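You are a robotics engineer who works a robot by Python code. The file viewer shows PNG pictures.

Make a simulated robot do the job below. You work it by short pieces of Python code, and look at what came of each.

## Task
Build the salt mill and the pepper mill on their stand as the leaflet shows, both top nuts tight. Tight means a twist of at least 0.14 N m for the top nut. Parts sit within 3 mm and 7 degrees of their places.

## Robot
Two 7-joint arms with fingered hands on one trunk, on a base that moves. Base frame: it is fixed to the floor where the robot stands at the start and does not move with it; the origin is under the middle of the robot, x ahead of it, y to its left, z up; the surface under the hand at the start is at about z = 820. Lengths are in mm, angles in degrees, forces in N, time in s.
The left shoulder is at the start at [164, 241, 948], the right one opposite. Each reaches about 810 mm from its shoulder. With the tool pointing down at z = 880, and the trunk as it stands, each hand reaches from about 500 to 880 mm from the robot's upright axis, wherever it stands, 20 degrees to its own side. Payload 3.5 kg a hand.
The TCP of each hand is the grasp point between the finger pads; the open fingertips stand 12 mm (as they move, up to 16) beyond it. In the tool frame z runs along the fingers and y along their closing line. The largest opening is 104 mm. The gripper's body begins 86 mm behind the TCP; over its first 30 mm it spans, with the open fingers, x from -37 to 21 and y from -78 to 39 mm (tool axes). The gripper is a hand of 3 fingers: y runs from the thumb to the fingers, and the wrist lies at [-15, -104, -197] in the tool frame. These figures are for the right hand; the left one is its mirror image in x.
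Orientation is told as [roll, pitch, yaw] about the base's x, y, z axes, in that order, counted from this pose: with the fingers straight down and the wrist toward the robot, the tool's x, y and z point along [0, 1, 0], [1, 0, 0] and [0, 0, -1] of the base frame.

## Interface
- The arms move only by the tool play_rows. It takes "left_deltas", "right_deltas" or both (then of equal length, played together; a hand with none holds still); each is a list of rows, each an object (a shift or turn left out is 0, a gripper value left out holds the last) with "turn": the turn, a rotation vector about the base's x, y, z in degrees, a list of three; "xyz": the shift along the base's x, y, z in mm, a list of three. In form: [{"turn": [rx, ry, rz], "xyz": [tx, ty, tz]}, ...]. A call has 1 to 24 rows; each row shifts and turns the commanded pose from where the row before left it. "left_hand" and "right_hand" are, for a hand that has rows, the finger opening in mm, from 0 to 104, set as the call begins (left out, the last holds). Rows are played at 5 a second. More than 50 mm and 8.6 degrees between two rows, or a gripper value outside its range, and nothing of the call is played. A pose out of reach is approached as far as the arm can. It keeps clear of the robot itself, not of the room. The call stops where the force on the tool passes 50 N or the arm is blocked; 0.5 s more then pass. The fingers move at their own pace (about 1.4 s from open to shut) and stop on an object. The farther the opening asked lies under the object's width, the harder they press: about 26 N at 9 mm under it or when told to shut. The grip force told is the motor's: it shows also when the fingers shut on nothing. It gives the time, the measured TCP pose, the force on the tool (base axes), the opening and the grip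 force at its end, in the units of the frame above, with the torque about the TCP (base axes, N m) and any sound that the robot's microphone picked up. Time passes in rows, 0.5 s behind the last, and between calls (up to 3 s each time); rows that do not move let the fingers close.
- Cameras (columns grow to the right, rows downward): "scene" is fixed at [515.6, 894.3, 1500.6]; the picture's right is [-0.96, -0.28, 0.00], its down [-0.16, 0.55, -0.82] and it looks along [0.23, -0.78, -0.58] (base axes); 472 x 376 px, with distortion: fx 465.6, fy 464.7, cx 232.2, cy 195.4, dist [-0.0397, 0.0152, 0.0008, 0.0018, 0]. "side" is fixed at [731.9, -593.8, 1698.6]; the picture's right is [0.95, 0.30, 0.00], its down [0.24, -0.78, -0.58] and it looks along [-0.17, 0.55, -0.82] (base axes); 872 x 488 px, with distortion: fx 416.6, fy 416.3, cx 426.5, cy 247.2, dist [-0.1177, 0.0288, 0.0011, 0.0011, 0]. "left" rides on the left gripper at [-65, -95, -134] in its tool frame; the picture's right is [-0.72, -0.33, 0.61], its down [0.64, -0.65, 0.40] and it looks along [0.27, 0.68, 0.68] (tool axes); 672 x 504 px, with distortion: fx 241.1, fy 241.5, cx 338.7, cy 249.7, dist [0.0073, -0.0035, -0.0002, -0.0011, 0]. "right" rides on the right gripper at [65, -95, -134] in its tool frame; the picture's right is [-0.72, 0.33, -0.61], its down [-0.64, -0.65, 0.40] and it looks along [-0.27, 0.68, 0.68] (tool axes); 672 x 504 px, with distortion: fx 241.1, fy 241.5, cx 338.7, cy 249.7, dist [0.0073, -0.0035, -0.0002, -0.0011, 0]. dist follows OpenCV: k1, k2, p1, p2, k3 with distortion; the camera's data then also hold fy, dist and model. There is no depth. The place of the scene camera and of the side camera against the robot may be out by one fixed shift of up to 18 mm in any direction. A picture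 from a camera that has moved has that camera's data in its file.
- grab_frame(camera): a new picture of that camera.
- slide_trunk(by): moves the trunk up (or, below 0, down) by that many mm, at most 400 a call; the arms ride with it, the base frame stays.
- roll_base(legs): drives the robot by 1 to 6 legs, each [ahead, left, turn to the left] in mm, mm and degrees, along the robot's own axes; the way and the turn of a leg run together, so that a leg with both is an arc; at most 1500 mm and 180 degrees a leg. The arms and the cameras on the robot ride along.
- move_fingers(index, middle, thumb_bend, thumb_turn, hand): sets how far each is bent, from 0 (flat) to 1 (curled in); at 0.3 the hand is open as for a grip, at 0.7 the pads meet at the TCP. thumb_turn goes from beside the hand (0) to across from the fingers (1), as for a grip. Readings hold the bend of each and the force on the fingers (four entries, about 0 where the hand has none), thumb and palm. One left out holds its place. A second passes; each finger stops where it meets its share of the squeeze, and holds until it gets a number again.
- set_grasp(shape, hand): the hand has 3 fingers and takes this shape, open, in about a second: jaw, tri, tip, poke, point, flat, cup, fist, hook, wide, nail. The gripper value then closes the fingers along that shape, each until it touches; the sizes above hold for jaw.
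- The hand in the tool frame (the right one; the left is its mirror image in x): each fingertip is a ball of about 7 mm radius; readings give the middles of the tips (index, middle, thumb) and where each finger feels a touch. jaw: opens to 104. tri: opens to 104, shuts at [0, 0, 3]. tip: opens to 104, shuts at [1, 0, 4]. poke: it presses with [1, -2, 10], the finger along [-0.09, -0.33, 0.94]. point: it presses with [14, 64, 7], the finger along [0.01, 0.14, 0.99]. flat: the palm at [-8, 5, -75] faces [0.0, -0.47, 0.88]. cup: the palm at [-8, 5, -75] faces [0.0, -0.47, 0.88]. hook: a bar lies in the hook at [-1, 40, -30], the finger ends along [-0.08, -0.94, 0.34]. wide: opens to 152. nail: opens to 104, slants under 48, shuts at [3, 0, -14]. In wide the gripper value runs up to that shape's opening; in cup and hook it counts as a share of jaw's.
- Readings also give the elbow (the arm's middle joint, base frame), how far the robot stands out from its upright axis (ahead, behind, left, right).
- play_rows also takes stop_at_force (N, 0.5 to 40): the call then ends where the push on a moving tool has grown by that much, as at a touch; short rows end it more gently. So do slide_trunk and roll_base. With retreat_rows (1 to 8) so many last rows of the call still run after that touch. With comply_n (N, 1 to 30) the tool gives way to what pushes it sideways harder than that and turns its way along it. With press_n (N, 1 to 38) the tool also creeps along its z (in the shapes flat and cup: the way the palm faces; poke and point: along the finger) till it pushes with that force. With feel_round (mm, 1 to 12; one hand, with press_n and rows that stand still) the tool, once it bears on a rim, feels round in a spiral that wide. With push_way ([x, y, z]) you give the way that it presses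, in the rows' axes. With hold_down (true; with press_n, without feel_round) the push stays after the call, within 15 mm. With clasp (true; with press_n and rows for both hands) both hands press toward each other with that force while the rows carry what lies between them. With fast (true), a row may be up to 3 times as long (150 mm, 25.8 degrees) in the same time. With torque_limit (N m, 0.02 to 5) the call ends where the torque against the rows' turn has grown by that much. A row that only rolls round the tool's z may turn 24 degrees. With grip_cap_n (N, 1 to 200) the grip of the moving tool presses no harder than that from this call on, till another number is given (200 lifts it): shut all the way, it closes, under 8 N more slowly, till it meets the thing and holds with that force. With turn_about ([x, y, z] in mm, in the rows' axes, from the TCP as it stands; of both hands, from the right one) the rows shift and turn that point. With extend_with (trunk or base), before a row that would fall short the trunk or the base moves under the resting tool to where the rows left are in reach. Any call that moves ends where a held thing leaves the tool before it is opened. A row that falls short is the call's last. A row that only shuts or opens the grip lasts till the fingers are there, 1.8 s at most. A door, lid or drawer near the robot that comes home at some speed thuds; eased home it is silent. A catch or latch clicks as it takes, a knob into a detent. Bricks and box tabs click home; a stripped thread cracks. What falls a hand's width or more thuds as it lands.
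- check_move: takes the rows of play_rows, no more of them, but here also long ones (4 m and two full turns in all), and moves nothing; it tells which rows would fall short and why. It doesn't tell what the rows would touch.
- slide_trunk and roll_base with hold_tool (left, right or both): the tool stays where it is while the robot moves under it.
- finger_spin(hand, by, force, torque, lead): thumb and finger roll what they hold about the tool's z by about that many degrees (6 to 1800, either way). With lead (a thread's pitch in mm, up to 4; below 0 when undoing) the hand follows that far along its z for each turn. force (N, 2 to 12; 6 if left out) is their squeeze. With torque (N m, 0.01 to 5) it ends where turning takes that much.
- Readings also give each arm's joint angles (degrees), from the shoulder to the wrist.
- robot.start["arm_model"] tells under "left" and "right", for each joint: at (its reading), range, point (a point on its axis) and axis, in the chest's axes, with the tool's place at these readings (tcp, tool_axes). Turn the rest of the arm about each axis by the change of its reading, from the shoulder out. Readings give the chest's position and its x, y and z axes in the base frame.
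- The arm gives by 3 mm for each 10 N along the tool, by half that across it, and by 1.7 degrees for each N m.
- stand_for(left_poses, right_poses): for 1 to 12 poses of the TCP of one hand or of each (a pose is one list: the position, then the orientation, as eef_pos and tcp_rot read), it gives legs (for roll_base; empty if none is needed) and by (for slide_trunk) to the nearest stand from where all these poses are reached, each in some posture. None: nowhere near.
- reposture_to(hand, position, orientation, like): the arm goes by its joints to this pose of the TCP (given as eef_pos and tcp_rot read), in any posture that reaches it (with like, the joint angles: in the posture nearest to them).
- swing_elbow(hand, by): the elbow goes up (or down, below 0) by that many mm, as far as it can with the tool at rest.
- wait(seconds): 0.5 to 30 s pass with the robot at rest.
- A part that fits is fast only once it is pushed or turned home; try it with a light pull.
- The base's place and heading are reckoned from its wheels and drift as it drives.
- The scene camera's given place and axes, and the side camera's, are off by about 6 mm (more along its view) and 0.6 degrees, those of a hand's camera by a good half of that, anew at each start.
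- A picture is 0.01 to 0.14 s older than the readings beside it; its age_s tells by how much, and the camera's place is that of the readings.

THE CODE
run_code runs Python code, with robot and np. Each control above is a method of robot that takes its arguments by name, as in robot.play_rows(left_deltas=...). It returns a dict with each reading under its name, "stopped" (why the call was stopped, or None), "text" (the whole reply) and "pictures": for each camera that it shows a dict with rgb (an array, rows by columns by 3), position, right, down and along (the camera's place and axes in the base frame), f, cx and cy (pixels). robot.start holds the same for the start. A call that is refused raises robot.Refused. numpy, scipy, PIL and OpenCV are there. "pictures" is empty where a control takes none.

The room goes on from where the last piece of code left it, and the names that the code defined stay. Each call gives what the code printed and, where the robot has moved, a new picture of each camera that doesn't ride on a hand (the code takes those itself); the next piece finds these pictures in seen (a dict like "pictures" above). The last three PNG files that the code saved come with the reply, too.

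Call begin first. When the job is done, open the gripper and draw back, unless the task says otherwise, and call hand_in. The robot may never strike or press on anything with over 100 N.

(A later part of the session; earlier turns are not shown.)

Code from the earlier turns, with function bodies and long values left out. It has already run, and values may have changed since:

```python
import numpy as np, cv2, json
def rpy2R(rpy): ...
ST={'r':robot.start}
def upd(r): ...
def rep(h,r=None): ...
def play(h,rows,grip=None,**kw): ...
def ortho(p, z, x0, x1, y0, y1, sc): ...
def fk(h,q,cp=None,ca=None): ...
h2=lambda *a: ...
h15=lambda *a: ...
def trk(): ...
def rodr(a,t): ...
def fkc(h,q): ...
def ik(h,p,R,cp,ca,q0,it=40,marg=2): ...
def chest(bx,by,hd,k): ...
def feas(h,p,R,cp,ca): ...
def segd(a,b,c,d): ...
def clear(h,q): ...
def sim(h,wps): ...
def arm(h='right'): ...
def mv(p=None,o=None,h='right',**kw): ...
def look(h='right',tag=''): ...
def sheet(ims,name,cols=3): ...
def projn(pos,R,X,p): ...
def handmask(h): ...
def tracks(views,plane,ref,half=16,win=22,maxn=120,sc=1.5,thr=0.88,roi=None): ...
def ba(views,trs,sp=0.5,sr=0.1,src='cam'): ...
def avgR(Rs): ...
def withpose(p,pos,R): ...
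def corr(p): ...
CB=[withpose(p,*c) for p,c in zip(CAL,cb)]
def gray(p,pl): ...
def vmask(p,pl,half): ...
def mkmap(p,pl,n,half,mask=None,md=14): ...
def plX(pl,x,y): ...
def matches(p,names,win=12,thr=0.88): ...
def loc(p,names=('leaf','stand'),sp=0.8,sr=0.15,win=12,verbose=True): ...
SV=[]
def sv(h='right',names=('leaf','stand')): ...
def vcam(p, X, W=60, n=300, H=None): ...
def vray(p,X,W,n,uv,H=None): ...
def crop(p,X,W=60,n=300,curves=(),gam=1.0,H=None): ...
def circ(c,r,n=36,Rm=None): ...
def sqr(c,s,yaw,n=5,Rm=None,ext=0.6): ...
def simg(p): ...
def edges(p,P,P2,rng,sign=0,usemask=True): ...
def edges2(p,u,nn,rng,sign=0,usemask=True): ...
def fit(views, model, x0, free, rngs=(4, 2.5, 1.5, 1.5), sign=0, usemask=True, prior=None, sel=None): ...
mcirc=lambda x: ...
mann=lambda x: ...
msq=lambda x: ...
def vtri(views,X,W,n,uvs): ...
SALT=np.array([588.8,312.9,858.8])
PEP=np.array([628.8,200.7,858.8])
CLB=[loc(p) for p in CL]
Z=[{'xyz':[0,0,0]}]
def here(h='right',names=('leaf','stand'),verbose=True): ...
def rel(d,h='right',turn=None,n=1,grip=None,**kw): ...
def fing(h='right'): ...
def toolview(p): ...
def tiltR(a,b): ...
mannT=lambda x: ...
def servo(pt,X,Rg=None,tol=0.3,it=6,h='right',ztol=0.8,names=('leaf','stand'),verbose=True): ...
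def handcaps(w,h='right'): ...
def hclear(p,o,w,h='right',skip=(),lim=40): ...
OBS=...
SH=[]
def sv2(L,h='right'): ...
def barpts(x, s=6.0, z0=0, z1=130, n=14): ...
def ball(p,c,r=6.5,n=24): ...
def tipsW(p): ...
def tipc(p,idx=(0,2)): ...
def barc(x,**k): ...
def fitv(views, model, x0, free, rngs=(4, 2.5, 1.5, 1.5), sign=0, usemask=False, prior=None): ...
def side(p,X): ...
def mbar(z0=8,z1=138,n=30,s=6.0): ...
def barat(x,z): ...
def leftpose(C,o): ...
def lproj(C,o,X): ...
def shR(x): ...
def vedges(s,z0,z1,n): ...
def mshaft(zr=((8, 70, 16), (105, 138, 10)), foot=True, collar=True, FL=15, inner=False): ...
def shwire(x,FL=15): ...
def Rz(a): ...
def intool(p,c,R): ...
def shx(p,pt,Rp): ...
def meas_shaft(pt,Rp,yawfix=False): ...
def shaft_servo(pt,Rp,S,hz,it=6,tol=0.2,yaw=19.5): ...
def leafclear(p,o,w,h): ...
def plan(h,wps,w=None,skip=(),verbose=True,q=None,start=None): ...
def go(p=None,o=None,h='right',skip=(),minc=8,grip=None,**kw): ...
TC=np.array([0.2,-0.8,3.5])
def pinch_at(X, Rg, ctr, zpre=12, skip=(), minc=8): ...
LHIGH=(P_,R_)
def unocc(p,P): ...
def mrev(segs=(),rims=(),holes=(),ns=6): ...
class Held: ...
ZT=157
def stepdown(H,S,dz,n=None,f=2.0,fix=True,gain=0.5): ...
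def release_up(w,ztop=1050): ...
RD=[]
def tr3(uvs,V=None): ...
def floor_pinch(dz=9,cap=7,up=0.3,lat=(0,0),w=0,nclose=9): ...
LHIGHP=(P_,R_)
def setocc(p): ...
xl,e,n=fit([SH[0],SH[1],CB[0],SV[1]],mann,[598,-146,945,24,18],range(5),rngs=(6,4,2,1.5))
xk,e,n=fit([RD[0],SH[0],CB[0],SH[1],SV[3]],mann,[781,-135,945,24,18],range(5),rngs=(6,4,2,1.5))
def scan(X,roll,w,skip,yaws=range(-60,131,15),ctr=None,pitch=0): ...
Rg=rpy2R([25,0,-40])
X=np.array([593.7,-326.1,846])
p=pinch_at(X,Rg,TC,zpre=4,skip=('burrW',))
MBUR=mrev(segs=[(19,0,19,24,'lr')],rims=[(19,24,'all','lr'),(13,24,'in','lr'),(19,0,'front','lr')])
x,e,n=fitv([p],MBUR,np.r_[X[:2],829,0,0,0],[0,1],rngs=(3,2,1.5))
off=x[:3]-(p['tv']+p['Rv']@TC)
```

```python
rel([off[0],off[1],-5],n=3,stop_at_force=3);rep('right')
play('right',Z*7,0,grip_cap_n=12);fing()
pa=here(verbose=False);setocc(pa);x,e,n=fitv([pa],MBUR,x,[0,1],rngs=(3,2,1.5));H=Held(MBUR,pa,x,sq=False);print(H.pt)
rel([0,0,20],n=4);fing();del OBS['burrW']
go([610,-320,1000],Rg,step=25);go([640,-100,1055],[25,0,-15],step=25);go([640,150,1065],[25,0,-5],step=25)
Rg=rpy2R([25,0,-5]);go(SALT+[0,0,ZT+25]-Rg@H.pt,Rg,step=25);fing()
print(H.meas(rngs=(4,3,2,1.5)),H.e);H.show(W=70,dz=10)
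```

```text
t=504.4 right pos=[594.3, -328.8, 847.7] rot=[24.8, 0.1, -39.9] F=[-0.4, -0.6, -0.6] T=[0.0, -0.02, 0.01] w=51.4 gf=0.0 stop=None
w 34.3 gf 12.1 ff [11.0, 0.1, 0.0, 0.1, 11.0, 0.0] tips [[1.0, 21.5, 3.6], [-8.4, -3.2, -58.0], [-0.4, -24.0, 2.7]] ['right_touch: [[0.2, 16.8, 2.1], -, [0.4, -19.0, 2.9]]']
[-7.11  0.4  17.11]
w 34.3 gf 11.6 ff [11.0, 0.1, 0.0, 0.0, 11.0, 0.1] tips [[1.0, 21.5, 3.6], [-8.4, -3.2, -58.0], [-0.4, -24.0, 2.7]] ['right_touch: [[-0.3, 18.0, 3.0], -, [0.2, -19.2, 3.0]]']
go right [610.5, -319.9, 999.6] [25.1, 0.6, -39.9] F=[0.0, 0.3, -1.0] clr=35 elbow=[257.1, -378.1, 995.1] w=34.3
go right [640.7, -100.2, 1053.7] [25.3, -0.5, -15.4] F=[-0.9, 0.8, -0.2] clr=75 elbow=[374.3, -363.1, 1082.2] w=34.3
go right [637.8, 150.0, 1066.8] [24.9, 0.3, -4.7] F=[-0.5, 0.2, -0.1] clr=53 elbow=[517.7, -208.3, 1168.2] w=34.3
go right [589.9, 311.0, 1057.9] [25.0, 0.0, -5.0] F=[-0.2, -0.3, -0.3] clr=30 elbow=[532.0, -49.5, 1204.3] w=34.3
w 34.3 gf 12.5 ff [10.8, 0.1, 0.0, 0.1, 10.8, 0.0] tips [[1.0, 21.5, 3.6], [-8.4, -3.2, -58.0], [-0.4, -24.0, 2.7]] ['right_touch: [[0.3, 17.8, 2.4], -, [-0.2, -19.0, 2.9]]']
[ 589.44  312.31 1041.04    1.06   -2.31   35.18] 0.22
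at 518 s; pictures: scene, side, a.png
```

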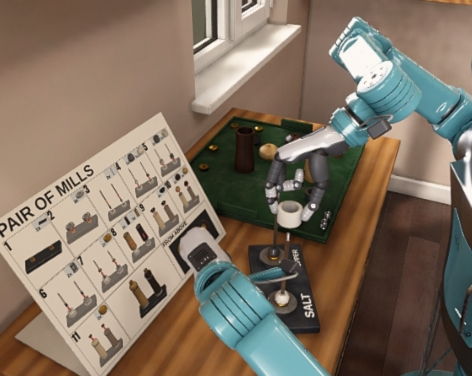

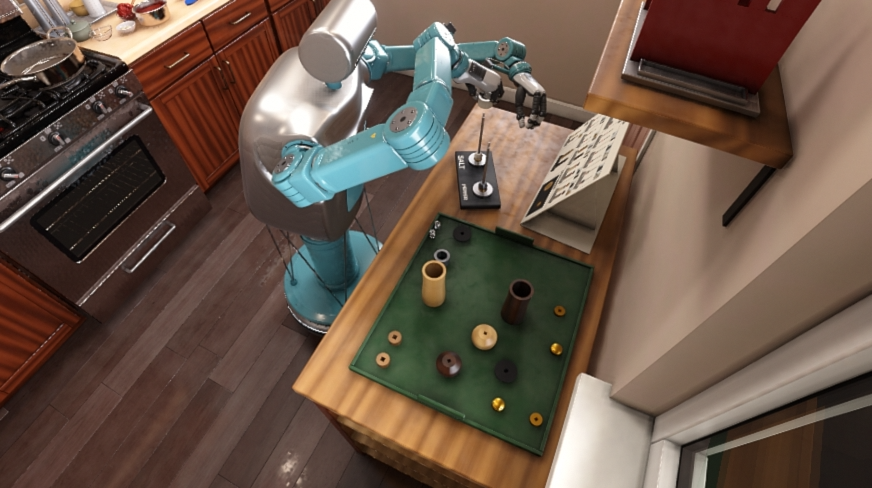

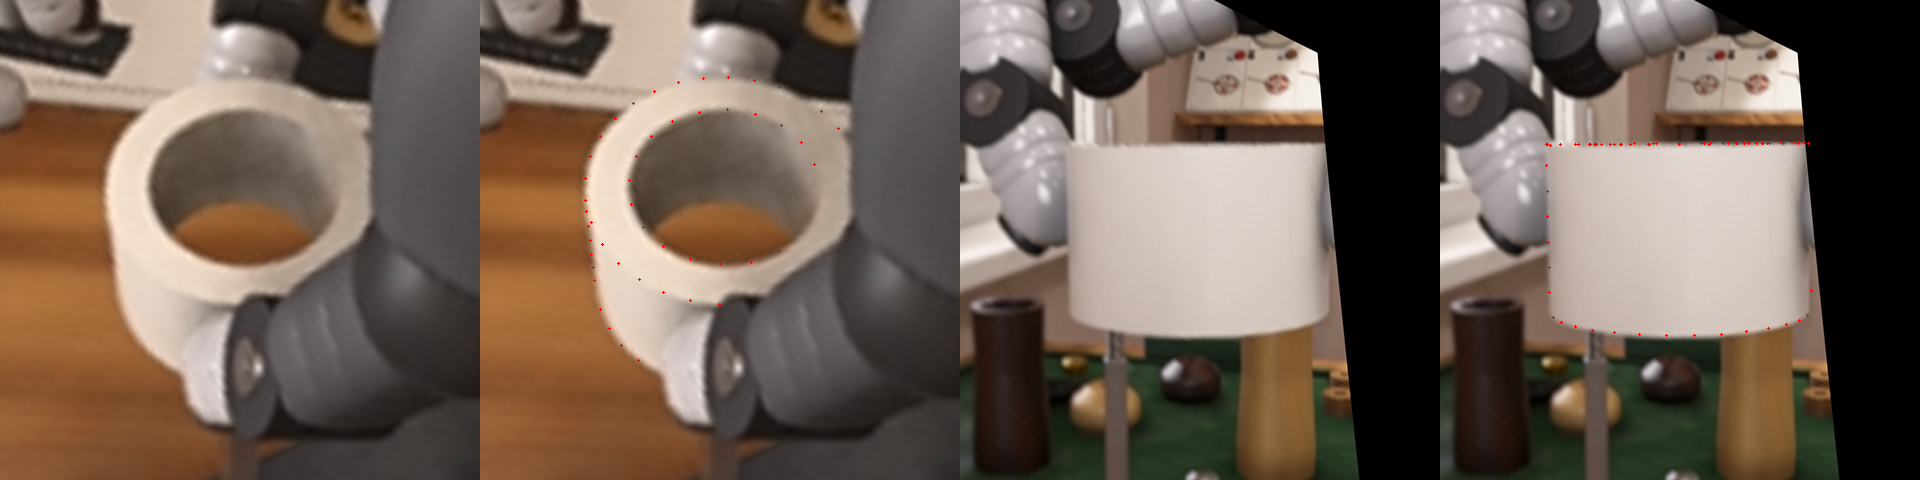

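```python
H.servo(SALT+[0,0,ZT+8],it=2,tol=0.6)
for dz in (45,45,45):
    if not stepdown(H,SALT,dz,n=6,f=3):break
H.servo(SALT+[0,0,17],it=4,tol=0.3)
for dz in (6,6,5):
    if not stepdown(H,SALT,dz,f=3):break
else: stepdown(H,SALT,7,n=5,f=4)
H.show(W=70,dz=10);fing()
```

```text
0 [ 589.47  312.11 1040.97    0.94   -1.81   35.17] 0.19 108 err [ -0.67   0.79 -17.17] rot [-1.04 -0.54  0.  ]
  1 [ 588.56  312.66 1023.73   -0.19    0.7    34.68] 0.15 99 err [0.24 0.24 0.07] rot [0.4  0.11 0.  ]
z 119.9 xy err [ 0.3  -0.33] lean/yaw [-0.83  0.68 34.69] slip [-0.5   0.12 -0.15] F [0.1, 0.3, -0.7] gf 12.3 
z 74.9 xy err [ 0.33 -0.72] lean/yaw [-2.16  0.95 34.71] slip [ 0.11 -0.24 -0.64] F [0.3, 0.7, -0.3] gf 11.8 
z 30.2 xy err [-0.18 -0.17] lean/yaw [-1.76  0.42 34.71] slip [0.18 0.2  0.21] F [0.2, -1.1, 0.0] gf 11.9 
  0 [589.08 313.08 889.25  -1.94   0.18  34.7 ] 0.1 97 err [ -0.28  -0.18 -13.45] rot [ 0.1   1.11 -0.  ]
  1 [588.39 313.01 875.82  -0.08   0.86  34.65] 0.1 100 err [ 0.41 -0.11 -0.02] rot [ 0.49  0.04 -0.  ]
  2 [588.46 313.01 875.9   -0.12   0.81  34.64] 0.1 100 err [ 0.34 -0.11 -0.1 ] rot [ 0.47  0.07 -0.  ]
  3 [588.63 312.91 875.94   1.43  -0.38  34.65] 0.1 102 err [ 0.17 -0.01 -0.14] rot [-0.22 -0.82 -0.  ]
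z 11.1 xy err [-0.16  0.35] lean/yaw [ 0.85  0.96 34.65] slip [ 0.05 -0.44 -0.7 ] F [0.0, 0.9, -0.5] gf 11.4 
z 4.8 xy err [-0.21  0.09] lean/yaw [ 0.63  1.69 34.66] slip [ 0.02 -0.11  0.06] F [0.5, 0.0, -0.3] gf 11.6 
z 0.1 xy err [0.64 0.21] lean/yaw [ 0.95  1.3  34.66] slip [-0.06  0.14 -0.04] F [-0.8, -0.2, -1.5] gf 12.2 
z -3.9 xy err [-0.09  0.27] lean/yaw [-0.33  0.45 34.61] slip [-0.06 -0.4   1.32] F [0.6, 0.4, 4.2] gf 12.4 
w 34.1 gf 11.9 ff [11.5, 0.0, 0.1, 0.0, 11.3, 0.0] tips [[0.3, 22.3, 3.1], [-8.4, -3.2, -58.0], [1.0, -24.3, 2.3]] ['right_touch: [[0.1, 17.7, 3.1], -, [0.1, -20.3, 2.7]]']
at 538 s; pictures: scene, side, a.png
```

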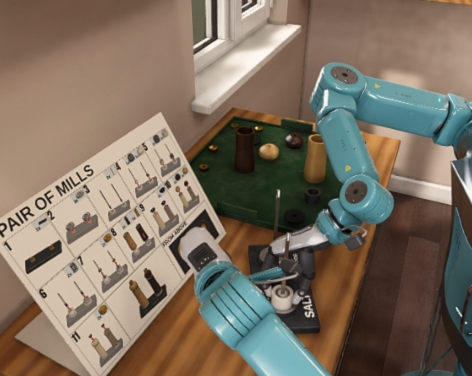

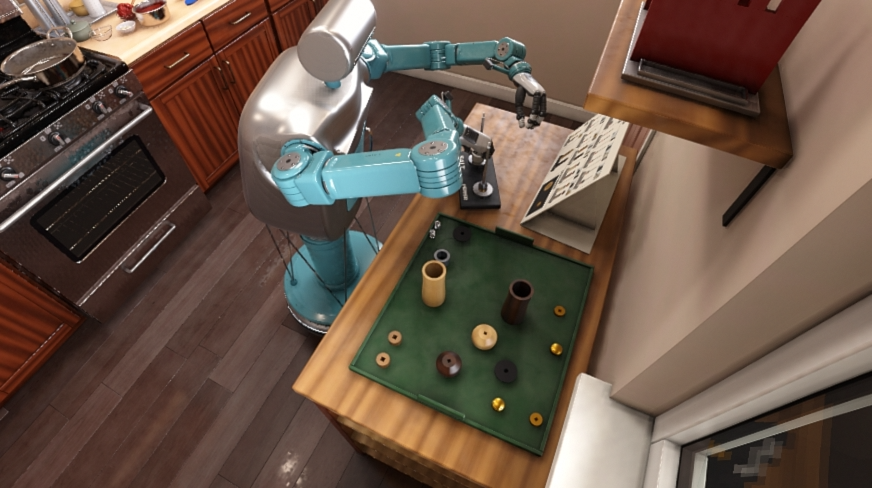

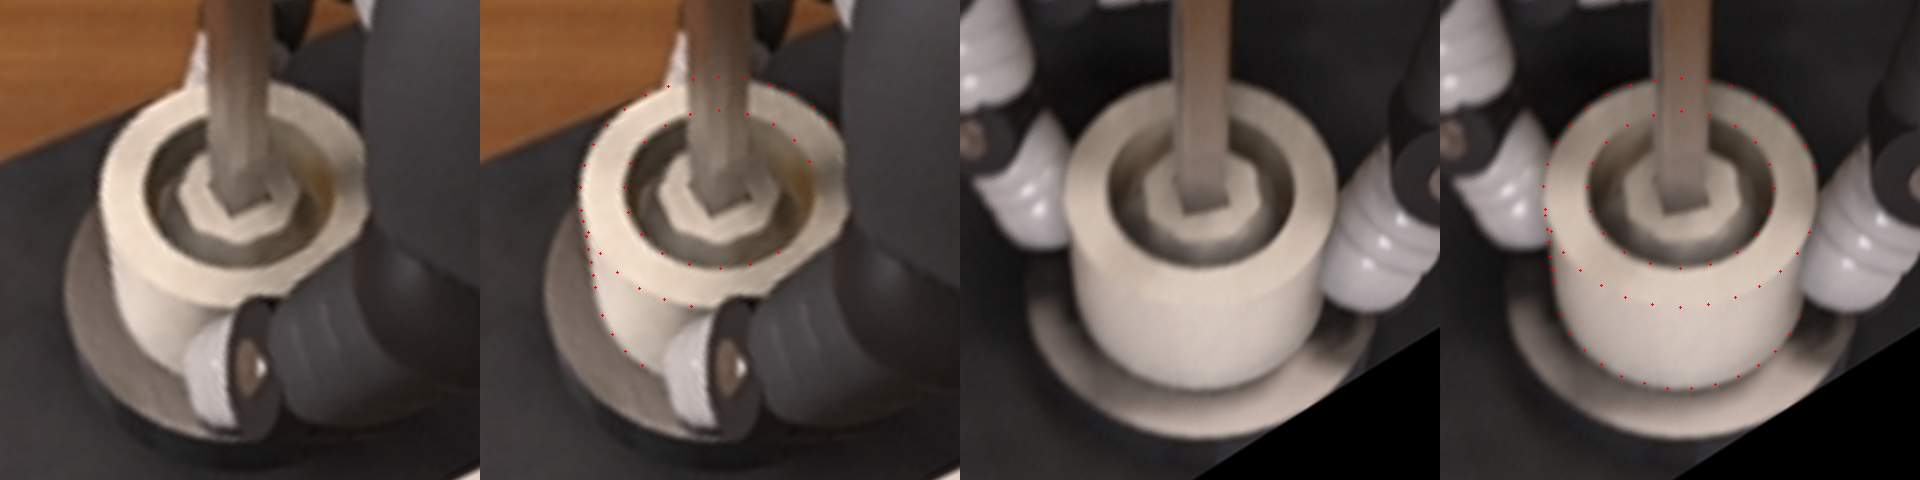

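```python
release_up(50,1050)
go([620,100,1050],[25,0,0])
go(LHIGHP[0]+[-10,30,20],LHIGHP[1],h='left')
r=upd(robot.slide_trunk(by=180,hold_tool='both'));rep('right');rep('left');trk();arm();arm('left')
for ro in (25,10):
    print('D roll',ro);scan([588,-45,845],ro,52,('burrD',),range(-70,11,10))
print('spr2');scan([542,21,842],25,26,('spr2',),range(-50,31,15))
```

```text
w 50.2 gf 0.1 ff [0.1, 0.0, 0.0, 0.1, 0.0, 0.1] tips [[0.3, 31.3, 3.7], [-8.9, -4.1, -46.8], [-0.2, -32.6, 4.0]] []
t=542.5 right pos=[589.3, 308.3, 1049.9] rot=[23.7, 0.4, -5.3] F=[0.2, -0.1, 0.3] T=[-0.01, 0.0, 0.01] w=50.2 gf=0.0 stop=None
go right [618.7, 99.4, 1050.9] [25.2, -0.1, 0.0] F=[0.1, 0.3, -0.6] clr=15 elbow=[490.3, -269.1, 1147.3] w=50.2
go left [732.5, 303.1, 994.2] [-29.6, -24.6, -32.1] F=[-0.2, -0.1, 0.3] clr=82 elbow=[416.7, 581.8, 984.2] w=10.3
t=548.1 right pos=[618.9, 98.5, 1049.0] rot=[25.2, -0.1, 0.0] F=[0.5, 0.4, 0.9] T=[-0.02, -0.02, 0.02] w=50.2 gf=0.0 stop=None
t=548.1 left pos=[732.7, 302.9, 994.4] rot=[-29.7, -24.9, -32.4] F=[-0.8, -0.3, 0.3] T=[-0.01, 0.0, 0.01] w=10.3 gf=0.1 stop=None
([152.6, 142.5, 1232.6], np.float64(6.03390164535962)) [-329.0, 425.0] [690.0, 240.0, 395.0, 525.0] [732.7, 302.9, 994.4] [618.9, 98.5, 1049.0] None
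q [104.0, 51.5, -101.1, 125.9, 51.1, -60.9, 105.4] elbow [457.2, -266.8, 1256.3] chest [152.6, 142.5, 1232.6] {}
q [66.7, 19.5, -48.7, 50.1, 109.3, -53.4, -39.3] elbow [373.5, 509.9, 1103.0] chest [152.6, 142.5, 1232.6] {'salt': 82}
D roll 25
-70 ik 0 [  66   45 -100  120   23 -105  170] elb [ 444 -247 1109] {} {}
-60 ik 0 [  73   48 -110  123   20  -97  167] elb [ 445 -261 1133] {'bodyL': (16, 3)} {}
-50 ik 0 [  74   53 -112  125   14  -89  160] elb [ 433 -281 1143] {'bodyL': (14, 3)} {}
-40 ik 0 [  74   58 -113  126    9  -79  152] elb [ 419 -300 1152] {'bodyL': (9, 6)} {}
-30 ik 0 [  75   63 -114  126    6  -68  144] elb [ 403 -317 1160] {'bodyL': (4, 6)} {}
-20 ik 0 [  75   67 -114  125    4  -56  135] elb [ 389 -330 1168] {'bodyL': (2, 6)} {}
-10 ik 0 [  75   70 -113  122    5  -44  126] elb [ 378 -340 1174] {'bodyL': (2, 6)} {}
0 ik 0 [  76   71 -113  119    9  -32  114] elb [ 371 -345 1179] {'bodyL': (0, 6)} {'bodyL': 5}
10 ik 0 [  79   72 -114  114   20  -21   98] elb [ 372 -345 1184] {'bodyL': (-4, 6)} {'bodyL': -7}
D roll 10
-70 ik 0 [  78   40 -107  113   44 -102  163] elb [ 474 -222 1146] {} {}
-60 ik 0 [  79   43 -110  116   39  -98  157] elb [ 469 -235 1153] {'bodyL': (19, 3)} {}
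-50 ik 0 [  81   46 -112  119   33  -93  149] elb [ 462 -250 1159] {} {}
-40 ik 0 [  82   50 -114  122   28  -87  142] elb [ 453 -266 1165] {} {}
-30 ik 0 [  82   54 -116  123   23  -79  134] elb [ 441 -282 1170] {} {}
-20 ik 0 [  83   58 -117  124   19  -71  125] elb [ 429 -297 1175] {} {}
-10 ik 0 [  83   61 -117  124   17  -62  115] elb [ 416 -311 1180] {} {}
0 ik 0 [  83   64 -117  122   18  -52  105] elb [ 405 -322 1184] {} {}
10 ik 0 [  84   66 -117  120   20  -42   94] elb [ 397 -329 1188] {} {}
spr2
-50 ik 0 [  69   39 -111  127   15 -103  167] elb [ 459 -221 1108] {'spr1': (6, 4)} {}
-35 ik 0 [  71   47 -115  130    7  -90  155] elb [ 445 -255 1124] {'burrD': (16, 3), 'spr1': (11, 4)} {}
-20 ik 0 [  72   55 -115  131    1  -74  142] elb [ 425 -288 1139] {'burrD': (13, 3), 'spr1': (16, 4)} {}
-5 ik 0 [  73   61 -114  129    0  -55  129] elb [ 406 -312 1152] {'burrD': (15, 3), 'spr1': (14, 0)} {}
10 ik 0 [  74   65 -113  124    6  -37  113] elb [ 394 -325 1163] {'spr1': (9, 0)} {}
25 ik 0 [  79   65 -116  118   22  -21   88] elb [ 398 -325 1175] {'lid1': (17, 2), 'spr1': (3, 0)} {}
at 548 s; pictures: scene, side
```

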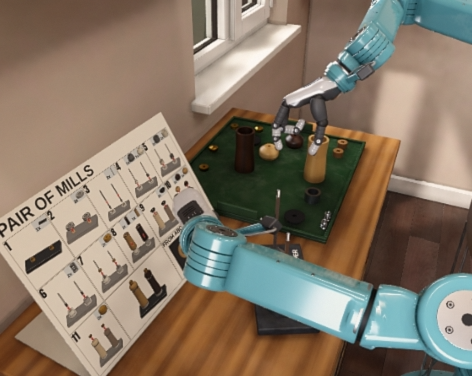

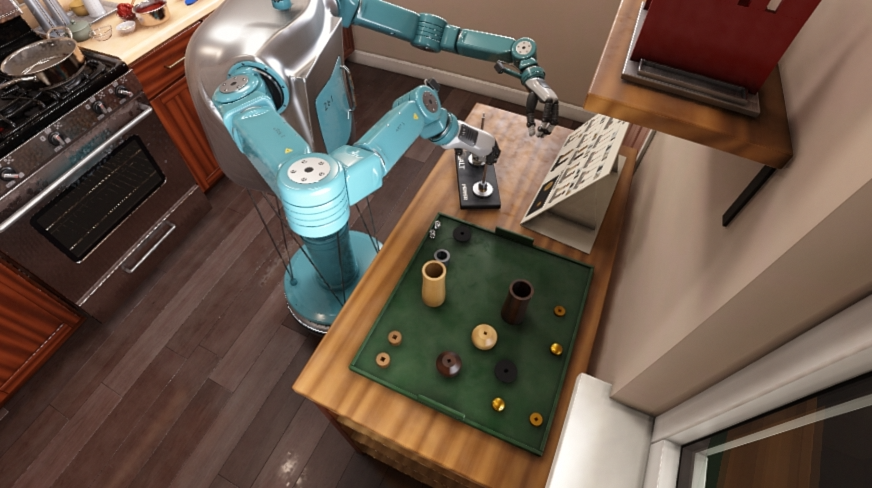

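```python
SP=[]
go([600,40,960],[25,0,-10]);sv2(SP)
go([575,-10,930],[23,0,-30]);sv2(SP)
Rg=rpy2R([23,0,-50]);X=np.array([588,-45.5,846])
go(X+[0,10,70]-Rg@TC,Rg);sv2(SP)
p=pinch_at(X,Rg,TC,zpre=4,skip=('burrD',))
setocc(p);x,e,n=fitv([p],MBUR,np.r_[X[:2],829,0,0,0],[0,1],rngs=(4,3,2,1.5));off=x[:3]-(p['tv']+p['Rv']@TC);print(x,e,n,'off',off)
sheet([p['rgb'],crop(p,x[:3]+[0,0,15],90,504,[MBUR(x,p,x)[0],tipc(p)],gam=.7)],'a.png',2)
sheet([crop(q,[544,37,842],80,400) for q in SP+[SV[1]]],'b.png',4)
```

```text
go right [600.8, 38.8, 960.3] [25.3, 0.0, -9.9] F=[1.0, 0.0, -0.4] clr=93 elbow=[427.2, -301.1, 1208.2] w=50.0
go right [573.2, -8.0, 930.7] [23.0, -0.3, -30.0] F=[-0.8, -0.3, 0.0] clr=59 elbow=[424.4, -301.1, 1183.6] w=50.0
go right [588.3, -37.2, 918.3] [23.1, 0.6, -49.9] F=[0.4, -0.8, -0.2] clr=26 elbow=[436.1, -285.6, 1172.4] w=50.0
go right [587.8, -46.1, 873.4] [22.9, 0.0, -49.9] F=[0.2, -0.7, -0.5] clr=15 elbow=[433.5, -285.4, 1149.9] w=50.0
go right [586.8, -47.8, 851.9] [22.9, 0.0, -49.9] F=[0.2, 0.4, -0.2] clr=15 elbow=[432.4, -281.4, 1144.5] w=50.0
[587.88 -46.69 829.     0.     0.     0.  ] 0.18 50 off [  0.05  -0.3  -20.55]
at 555 s; pictures: scene, side, a.png, b.png
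```

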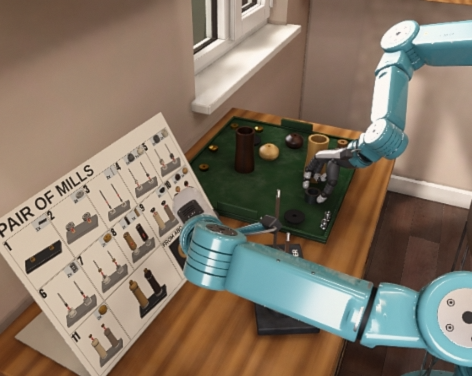

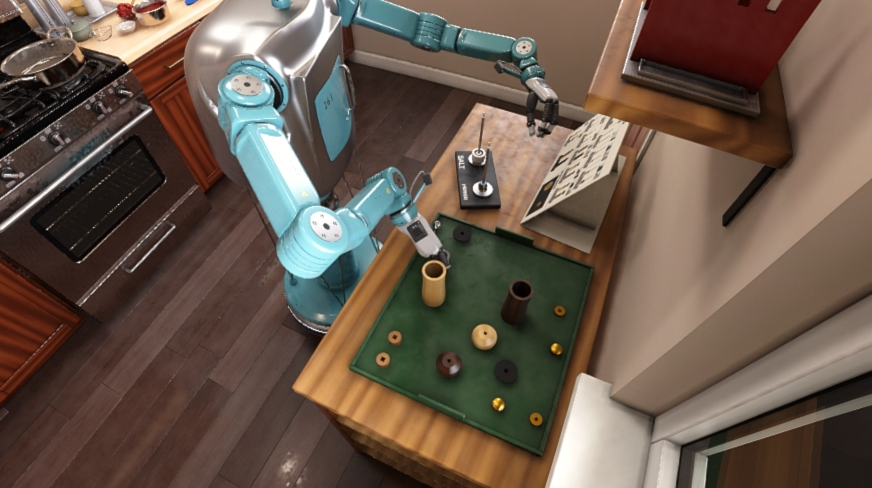

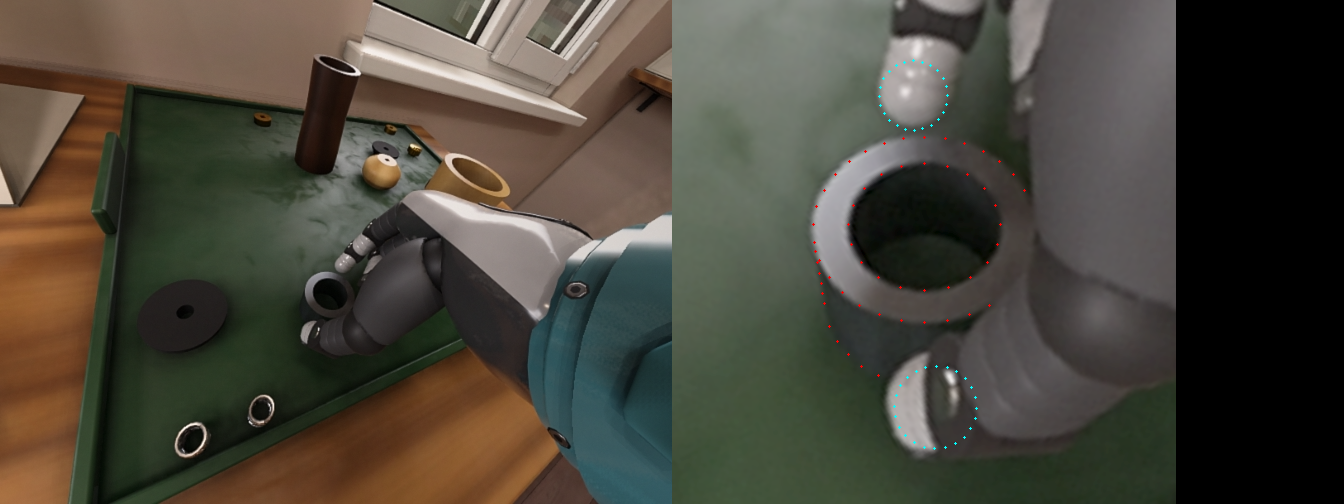

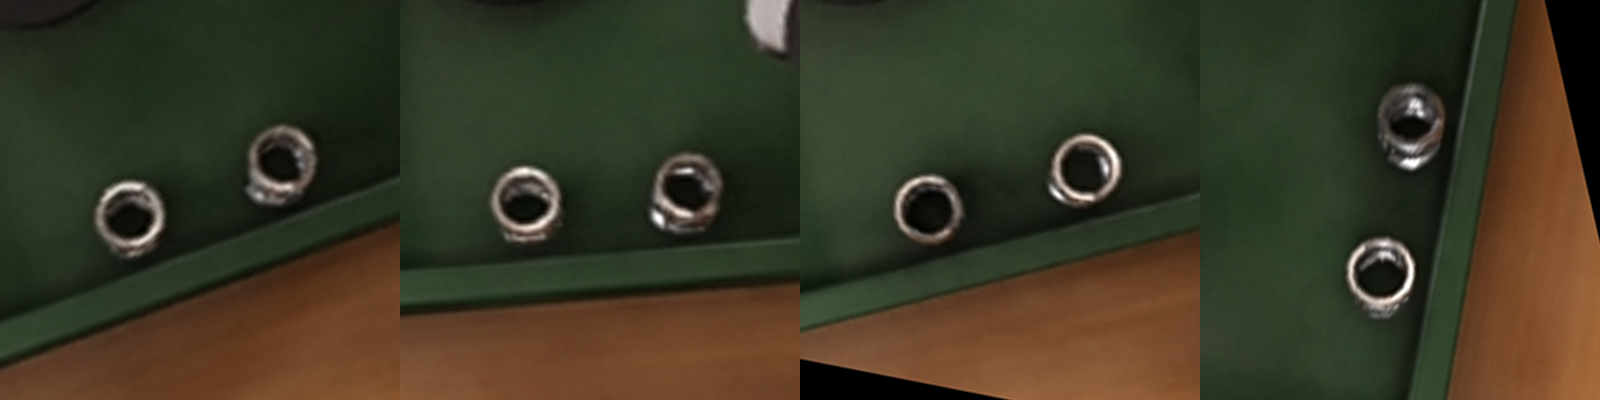

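```python
rel([off[0],off[1],-5],n=3,stop_at_force=3);rep('right')
play('right',Z*7,0,grip_cap_n=14);fing()
pa=here(verbose=False);setocc(pa);x,e,n=fitv([pa],MBUR,x,[0,1],rngs=(3,2,1.5));H=Held(MBUR,pa,x,sq=False);print(H.pt)
rel([0,0,20],n=4);fing();del OBS['burrD']
go([588,-35,960],Rg,step=20);go([620,80,1062],[25,0,-15],step=25)
go(LHIGHP[0],LHIGHP[1],h='left')
Rg=rpy2R([23,0,0]);go(PEP+[0,0,ZT+25]-Rg@H.pt,Rg,step=25);fing()
print(H.meas(rngs=(4,3,2,1.5)),H.e);H.show(W=70,dz=10,gam=.8)
```

```text
t=556.2 right pos=[586.8, -49.2, 845.3] rot=[22.8, 0.0, -49.9] F=[0.1, -0.4, -0.6] T=[0.02, 0.0, 0.01] w=50.0 gf=0.0 stop=None
w 32.1 gf 14.1 ff [11.8, 0.1, 0.1, 0.0, 12.2, 0.0] tips [[0.1, 22.4, 3.9], [-9.4, -2.2, -57.3], [-0.8, -25.0, 2.2]] ['right_touch: [[0.3, 18.1, 4.0], -, [1.6, -19.3, 2.9]]']
[-4.63 -0.77 16.87]
w 31.9 gf 14.2 ff [12.5, 0.0, 0.0, 0.0, 12.7, 0.0] tips [[0.1, 22.4, 3.9], [-9.4, -2.2, -57.3], [-0.8, -25.0, 2.2]] ['right_touch: [[0.3, 18.1, 4.1], -, [1.2, -20.0, 3.2]]']
go right [588.2, -35.9, 960.2] [23.0, -0.1, -50.4] F=[-0.1, 0.0, -0.1] clr=18 elbow=[441.5, -289.8, 1191.6] w=31.9
go right [621.9, 80.4, 1059.7] [25.3, -0.2, -14.8] F=[-0.2, 0.0, -1.6] clr=69 elbow=[457.4, -264.8, 1238.9] w=31.9
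go left [742.9, 271.6, 975.5] [-29.8, -25.4, -31.9] F=[-0.7, -0.6, -0.3] clr=51 elbow=[385.5, 475.5, 1097.4] w=10.3
go right [627.6, 198.5, 1059.1] [22.5, 0.0, -0.1] F=[-0.4, 0.7, -0.8] clr=30 elbow=[504.4, -171.0, 1243.7] w=33.2
w 33.2 gf 14.1 ff [12.8, 0.1, 0.1, 0.0, 12.8, 0.0] tips [[0.1, 22.4, 3.9], [-9.4, -2.2, -57.3], [-0.8, -25.0, 2.2]] ['right_touch: [[-0.5, 17.9, 5.2], -, [-0.7, -19.5, 2.9]]']
[ 626.81  200.26 1041.63    0.22    1.26   49.62] 0.28
at 566 s; pictures: scene, side, a.png
```

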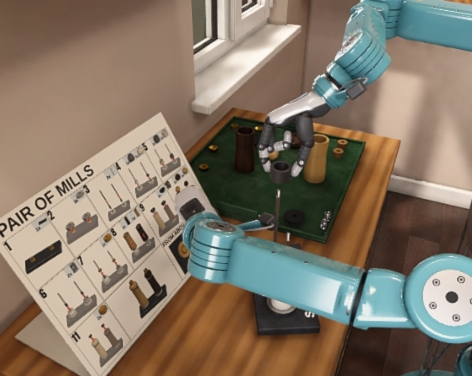

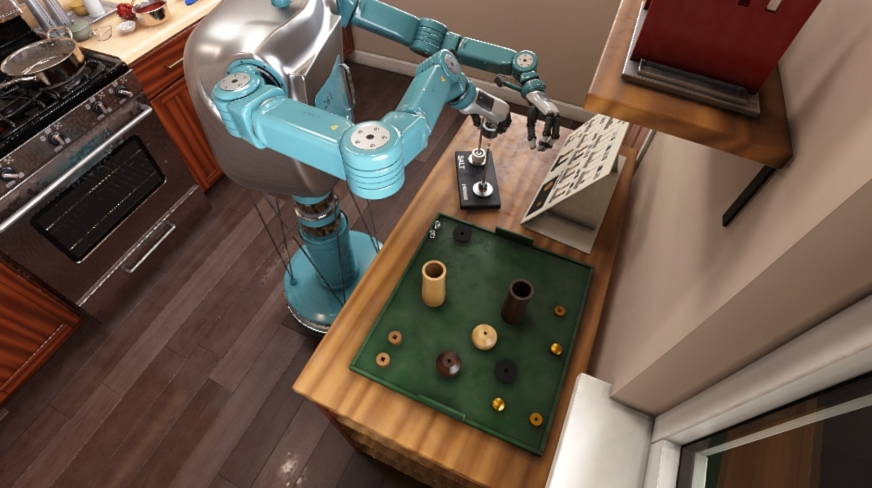

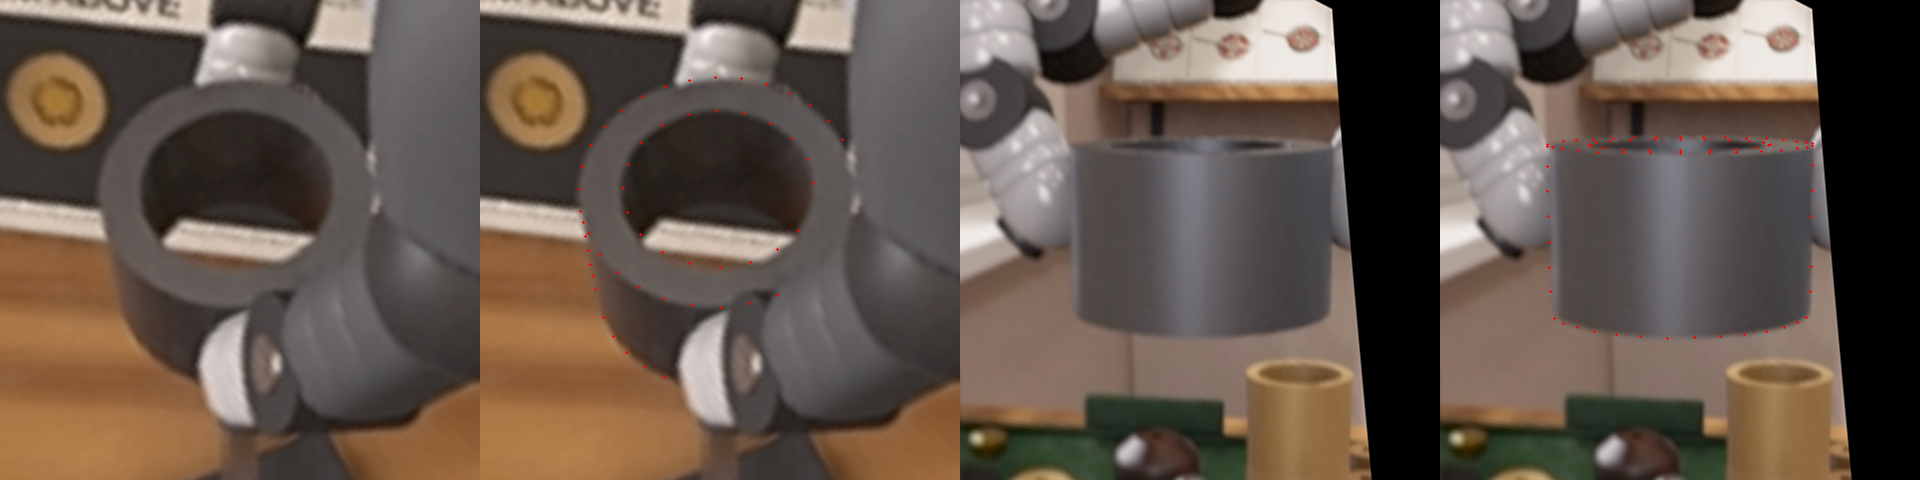

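```python
H.servo(PEP+[0,0,ZT+8],it=2,tol=0.6)
for dz in (45,30,30,30):
    if not stepdown(H,PEP,dz,n=6,f=3):break
else:
    H.servo(PEP+[0,0,17],it=4,tol=0.3)
    for dz in (6,6,5):
        if not stepdown(H,PEP,dz,f=3):break
    else: stepdown(H,PEP,7,n=5,f=4)
H.show(W=70,dz=10,gam=.8);fing()
```

```text
0 [ 626.69  200.22 1041.55    0.51    0.92   49.6 ] 0.27 119 err [  2.11   0.48 -17.75] rot [ 0.53 -0.29 -0.  ]
  1 [ 628.79  201.38 1023.77   -0.35    1.62   49.59] 0.2 113 err [ 0.01 -0.68  0.03] rot [0.93 0.2  0.  ]
  2 [ 628.95  200.77 1023.58    0.13    0.04   49.62] 0.2 111 err [-0.15 -0.07  0.22] rot [ 0.02 -0.08  0.  ]
z 120.0 xy err [ 0.12 -0.43] lean/yaw [-0.17  0.4  49.6 ] slip [-0.12 -0.15 -0.2 ] F [-0.6, -0.3, -0.9] gf 14.0 
z 90.4 xy err [ 0.53 -0.74] lean/yaw [-0.16  0.75 49.6 ] slip [ 0.04 -0.02 -0.03] F [1.2, -1.0, -0.9] gf 14.1 
z 60.9 xy err [ 0.23 -0.08] lean/yaw [ 0.96  1.32 49.6 ] slip [-0.3  -0.06  0.07] F [0.0, 0.4, 0.1] gf 14.2 
z 30.7 xy err [0.48 0.01] lean/yaw [ 0.36  1.15 49.61] slip [ 0.14  0.12 -0.05] F [-0.9, -0.2, -0.7] gf 14.1 
  0 [628.46 200.67 889.5    0.25   0.92  49.6 ] 0.17 109 err [  0.34   0.03 -13.7 ] rot [ 0.53 -0.14  0.  ]
  1 [629.42 201.69 874.78  -0.24  -0.02  49.6 ] 0.26 110 err [-0.62 -0.99  1.02] rot [-0.01  0.14 -0.  ]
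  2 [629.27 201.25 875.82  -0.32  -0.58  49.58] 0.21 108 err [-0.47 -0.55 -0.02] rot [-0.33  0.18 -0.  ]
  3 [628.89 200.48 876.72  -0.04  -0.9   49.59] 0.24 107 err [-0.09  0.22 -0.92] rot [-0.52  0.03 -0.  ]
z 12.1 xy err [-0.19  0.19] lean/yaw [-0.01 -0.17 49.61] slip [-0.02 -0.18  0.2 ] F [-0.9, 0.5, -1.2] gf 14.3 
z 6.1 xy err [0.58 0.42] lean/yaw [ 0.64  0.03 49.6 ] slip [-0.17 -0.05  0.14] F [0.1, -0.2, -1.2] gf 14.3 
z 1.6 xy err [-0.4  -0.77] lean/yaw [ 1.66 -1.27 49.6 ] slip [-0.15  0.87  0.17] F [0.6, 0.6, -0.3] gf 14.2 
z -4.5 xy err [ 0.38 -0.18] lean/yaw [ 0.16  0.22 49.59] slip [ 0.23 -0.21 -0.06] F [0.0, -0.6, -0.5] gf 13.8 
w 32.5 gf 14.0 ff [12.3, 0.0, 0.0, 0.0, 12.4, 0.1] tips [[1.1, 22.2, 4.3], [-9.4, -2.2, -57.3], [0.7, -24.6, 2.7]] ['right_touch: [[0.9, 18.1, 4.2], -, [2.3, -19.5, 3.2]]']
at 589 s; pictures: scene, side, a.png
```

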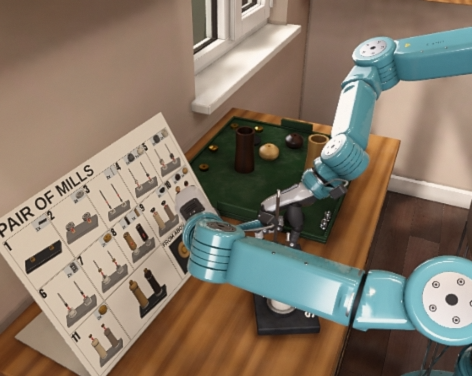

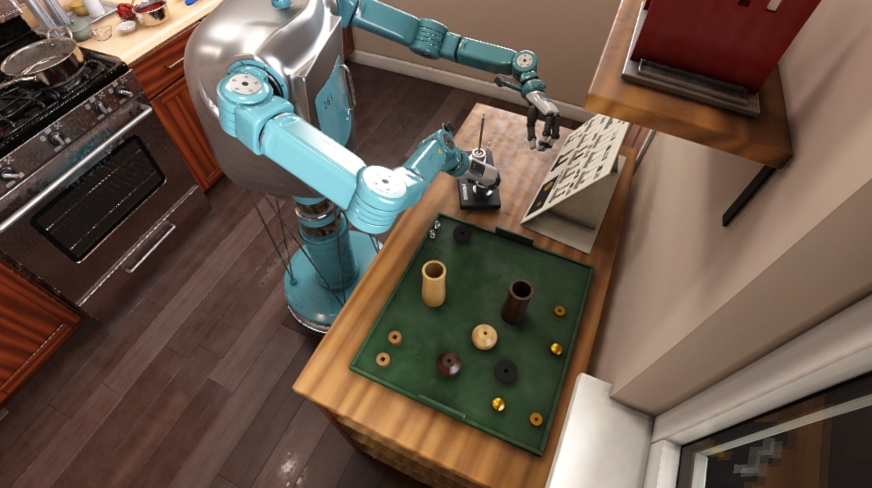

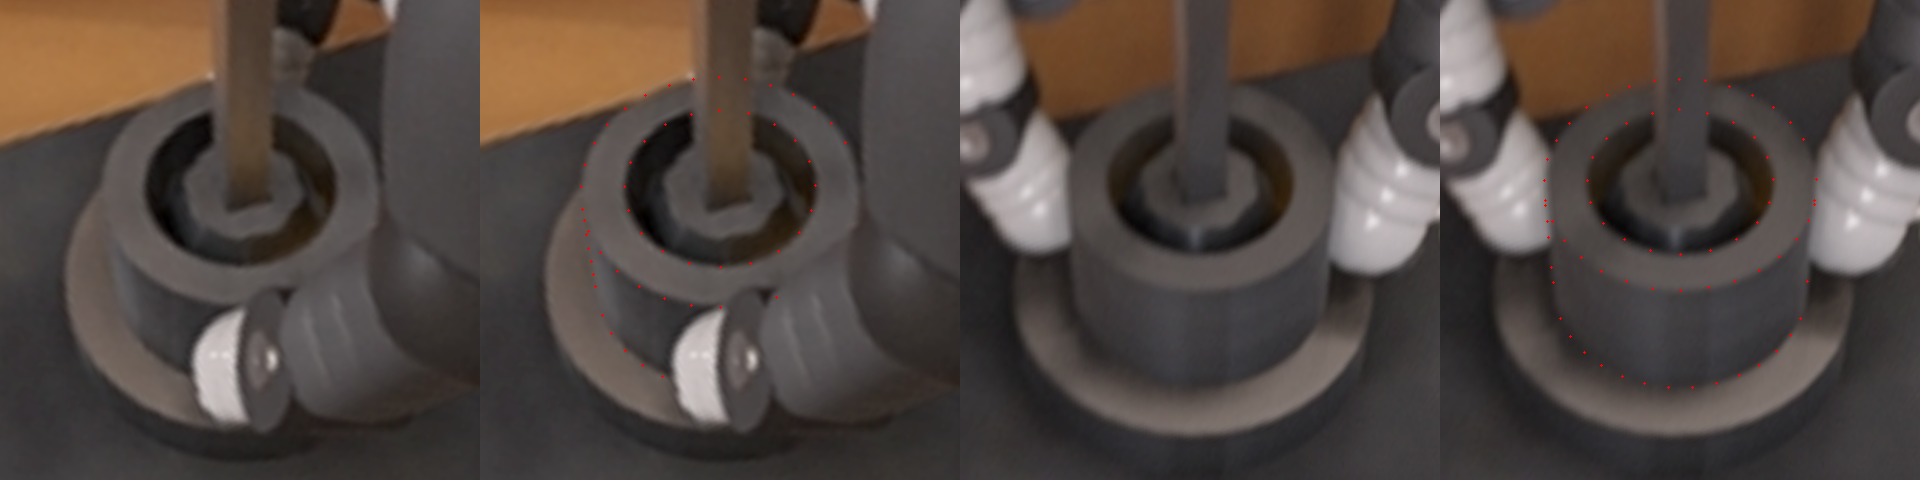

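```python
rel([0,0,-2.5],n=3,stop_at_force=3);rep('right')
release_up(50,1050)
go([610,90,1040],[25,0,0])
go([560,60,930],[25,0,0],grip=26);sv2(SP)
go([525,-5,890],[25,-5,0]);sv2(SP)
V=SP+[SV[1],p]
sheet([crop(q,[544,37,842],80,400) for q in V]+[crop(q,[544,37,842],80,400) for q in (CLB[6],SH[5])],'b.png',4)
```

```text
t=590.1 right pos=[629.0, 197.2, 870.6] rot=[23.7, 0.2, -0.2] F=[-0.4, 0.2, 0.9] T=[0.01, -0.02, 0.02] w=32.9 gf=14.4 stop=stopped in row 3 (right hand): the force on the tool changed by as much as was asked; the commanded pose now lies on the row's line, as far along as the tool got
w 49.5 gf 0.0 ff [0.1, 0.0, 0.0, 0.0, 0.0, 0.1] tips [[0.2, 31.9, 4.3], [-9.0, -4.6, -47.7], [-0.1, -33.0, 3.4]] []
t=594.9 right pos=[629.0, 191.7, 1051.4] rot=[23.7, 0.2, -0.2] F=[-0.6, -0.2, 0.2] T=[-0.05, 0.0, 0.0] w=49.7 gf=0.1 stop=None
go right [610.4, 90.3, 1037.0] [25.1, 0.0, 0.2] F=[0.1, -0.4, 0.2] clr=33 elbow=[448.3, -282.2, 1231.1] w=49.7
go right [560.7, 60.5, 931.3] [24.9, 0.0, 0.0] F=[0.5, -0.7, 0.5] clr=68 elbow=[420.7, -304.2, 1176.7] w=26.9
go right [522.9, -4.7, 890.1] [25.0, -4.7, -0.4] F=[0.1, 0.1, -0.3] clr=33 elbow=[356.0, -349.5, 1168.7] w=26.9
at 599 s; pictures: scene, side, b.png
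```

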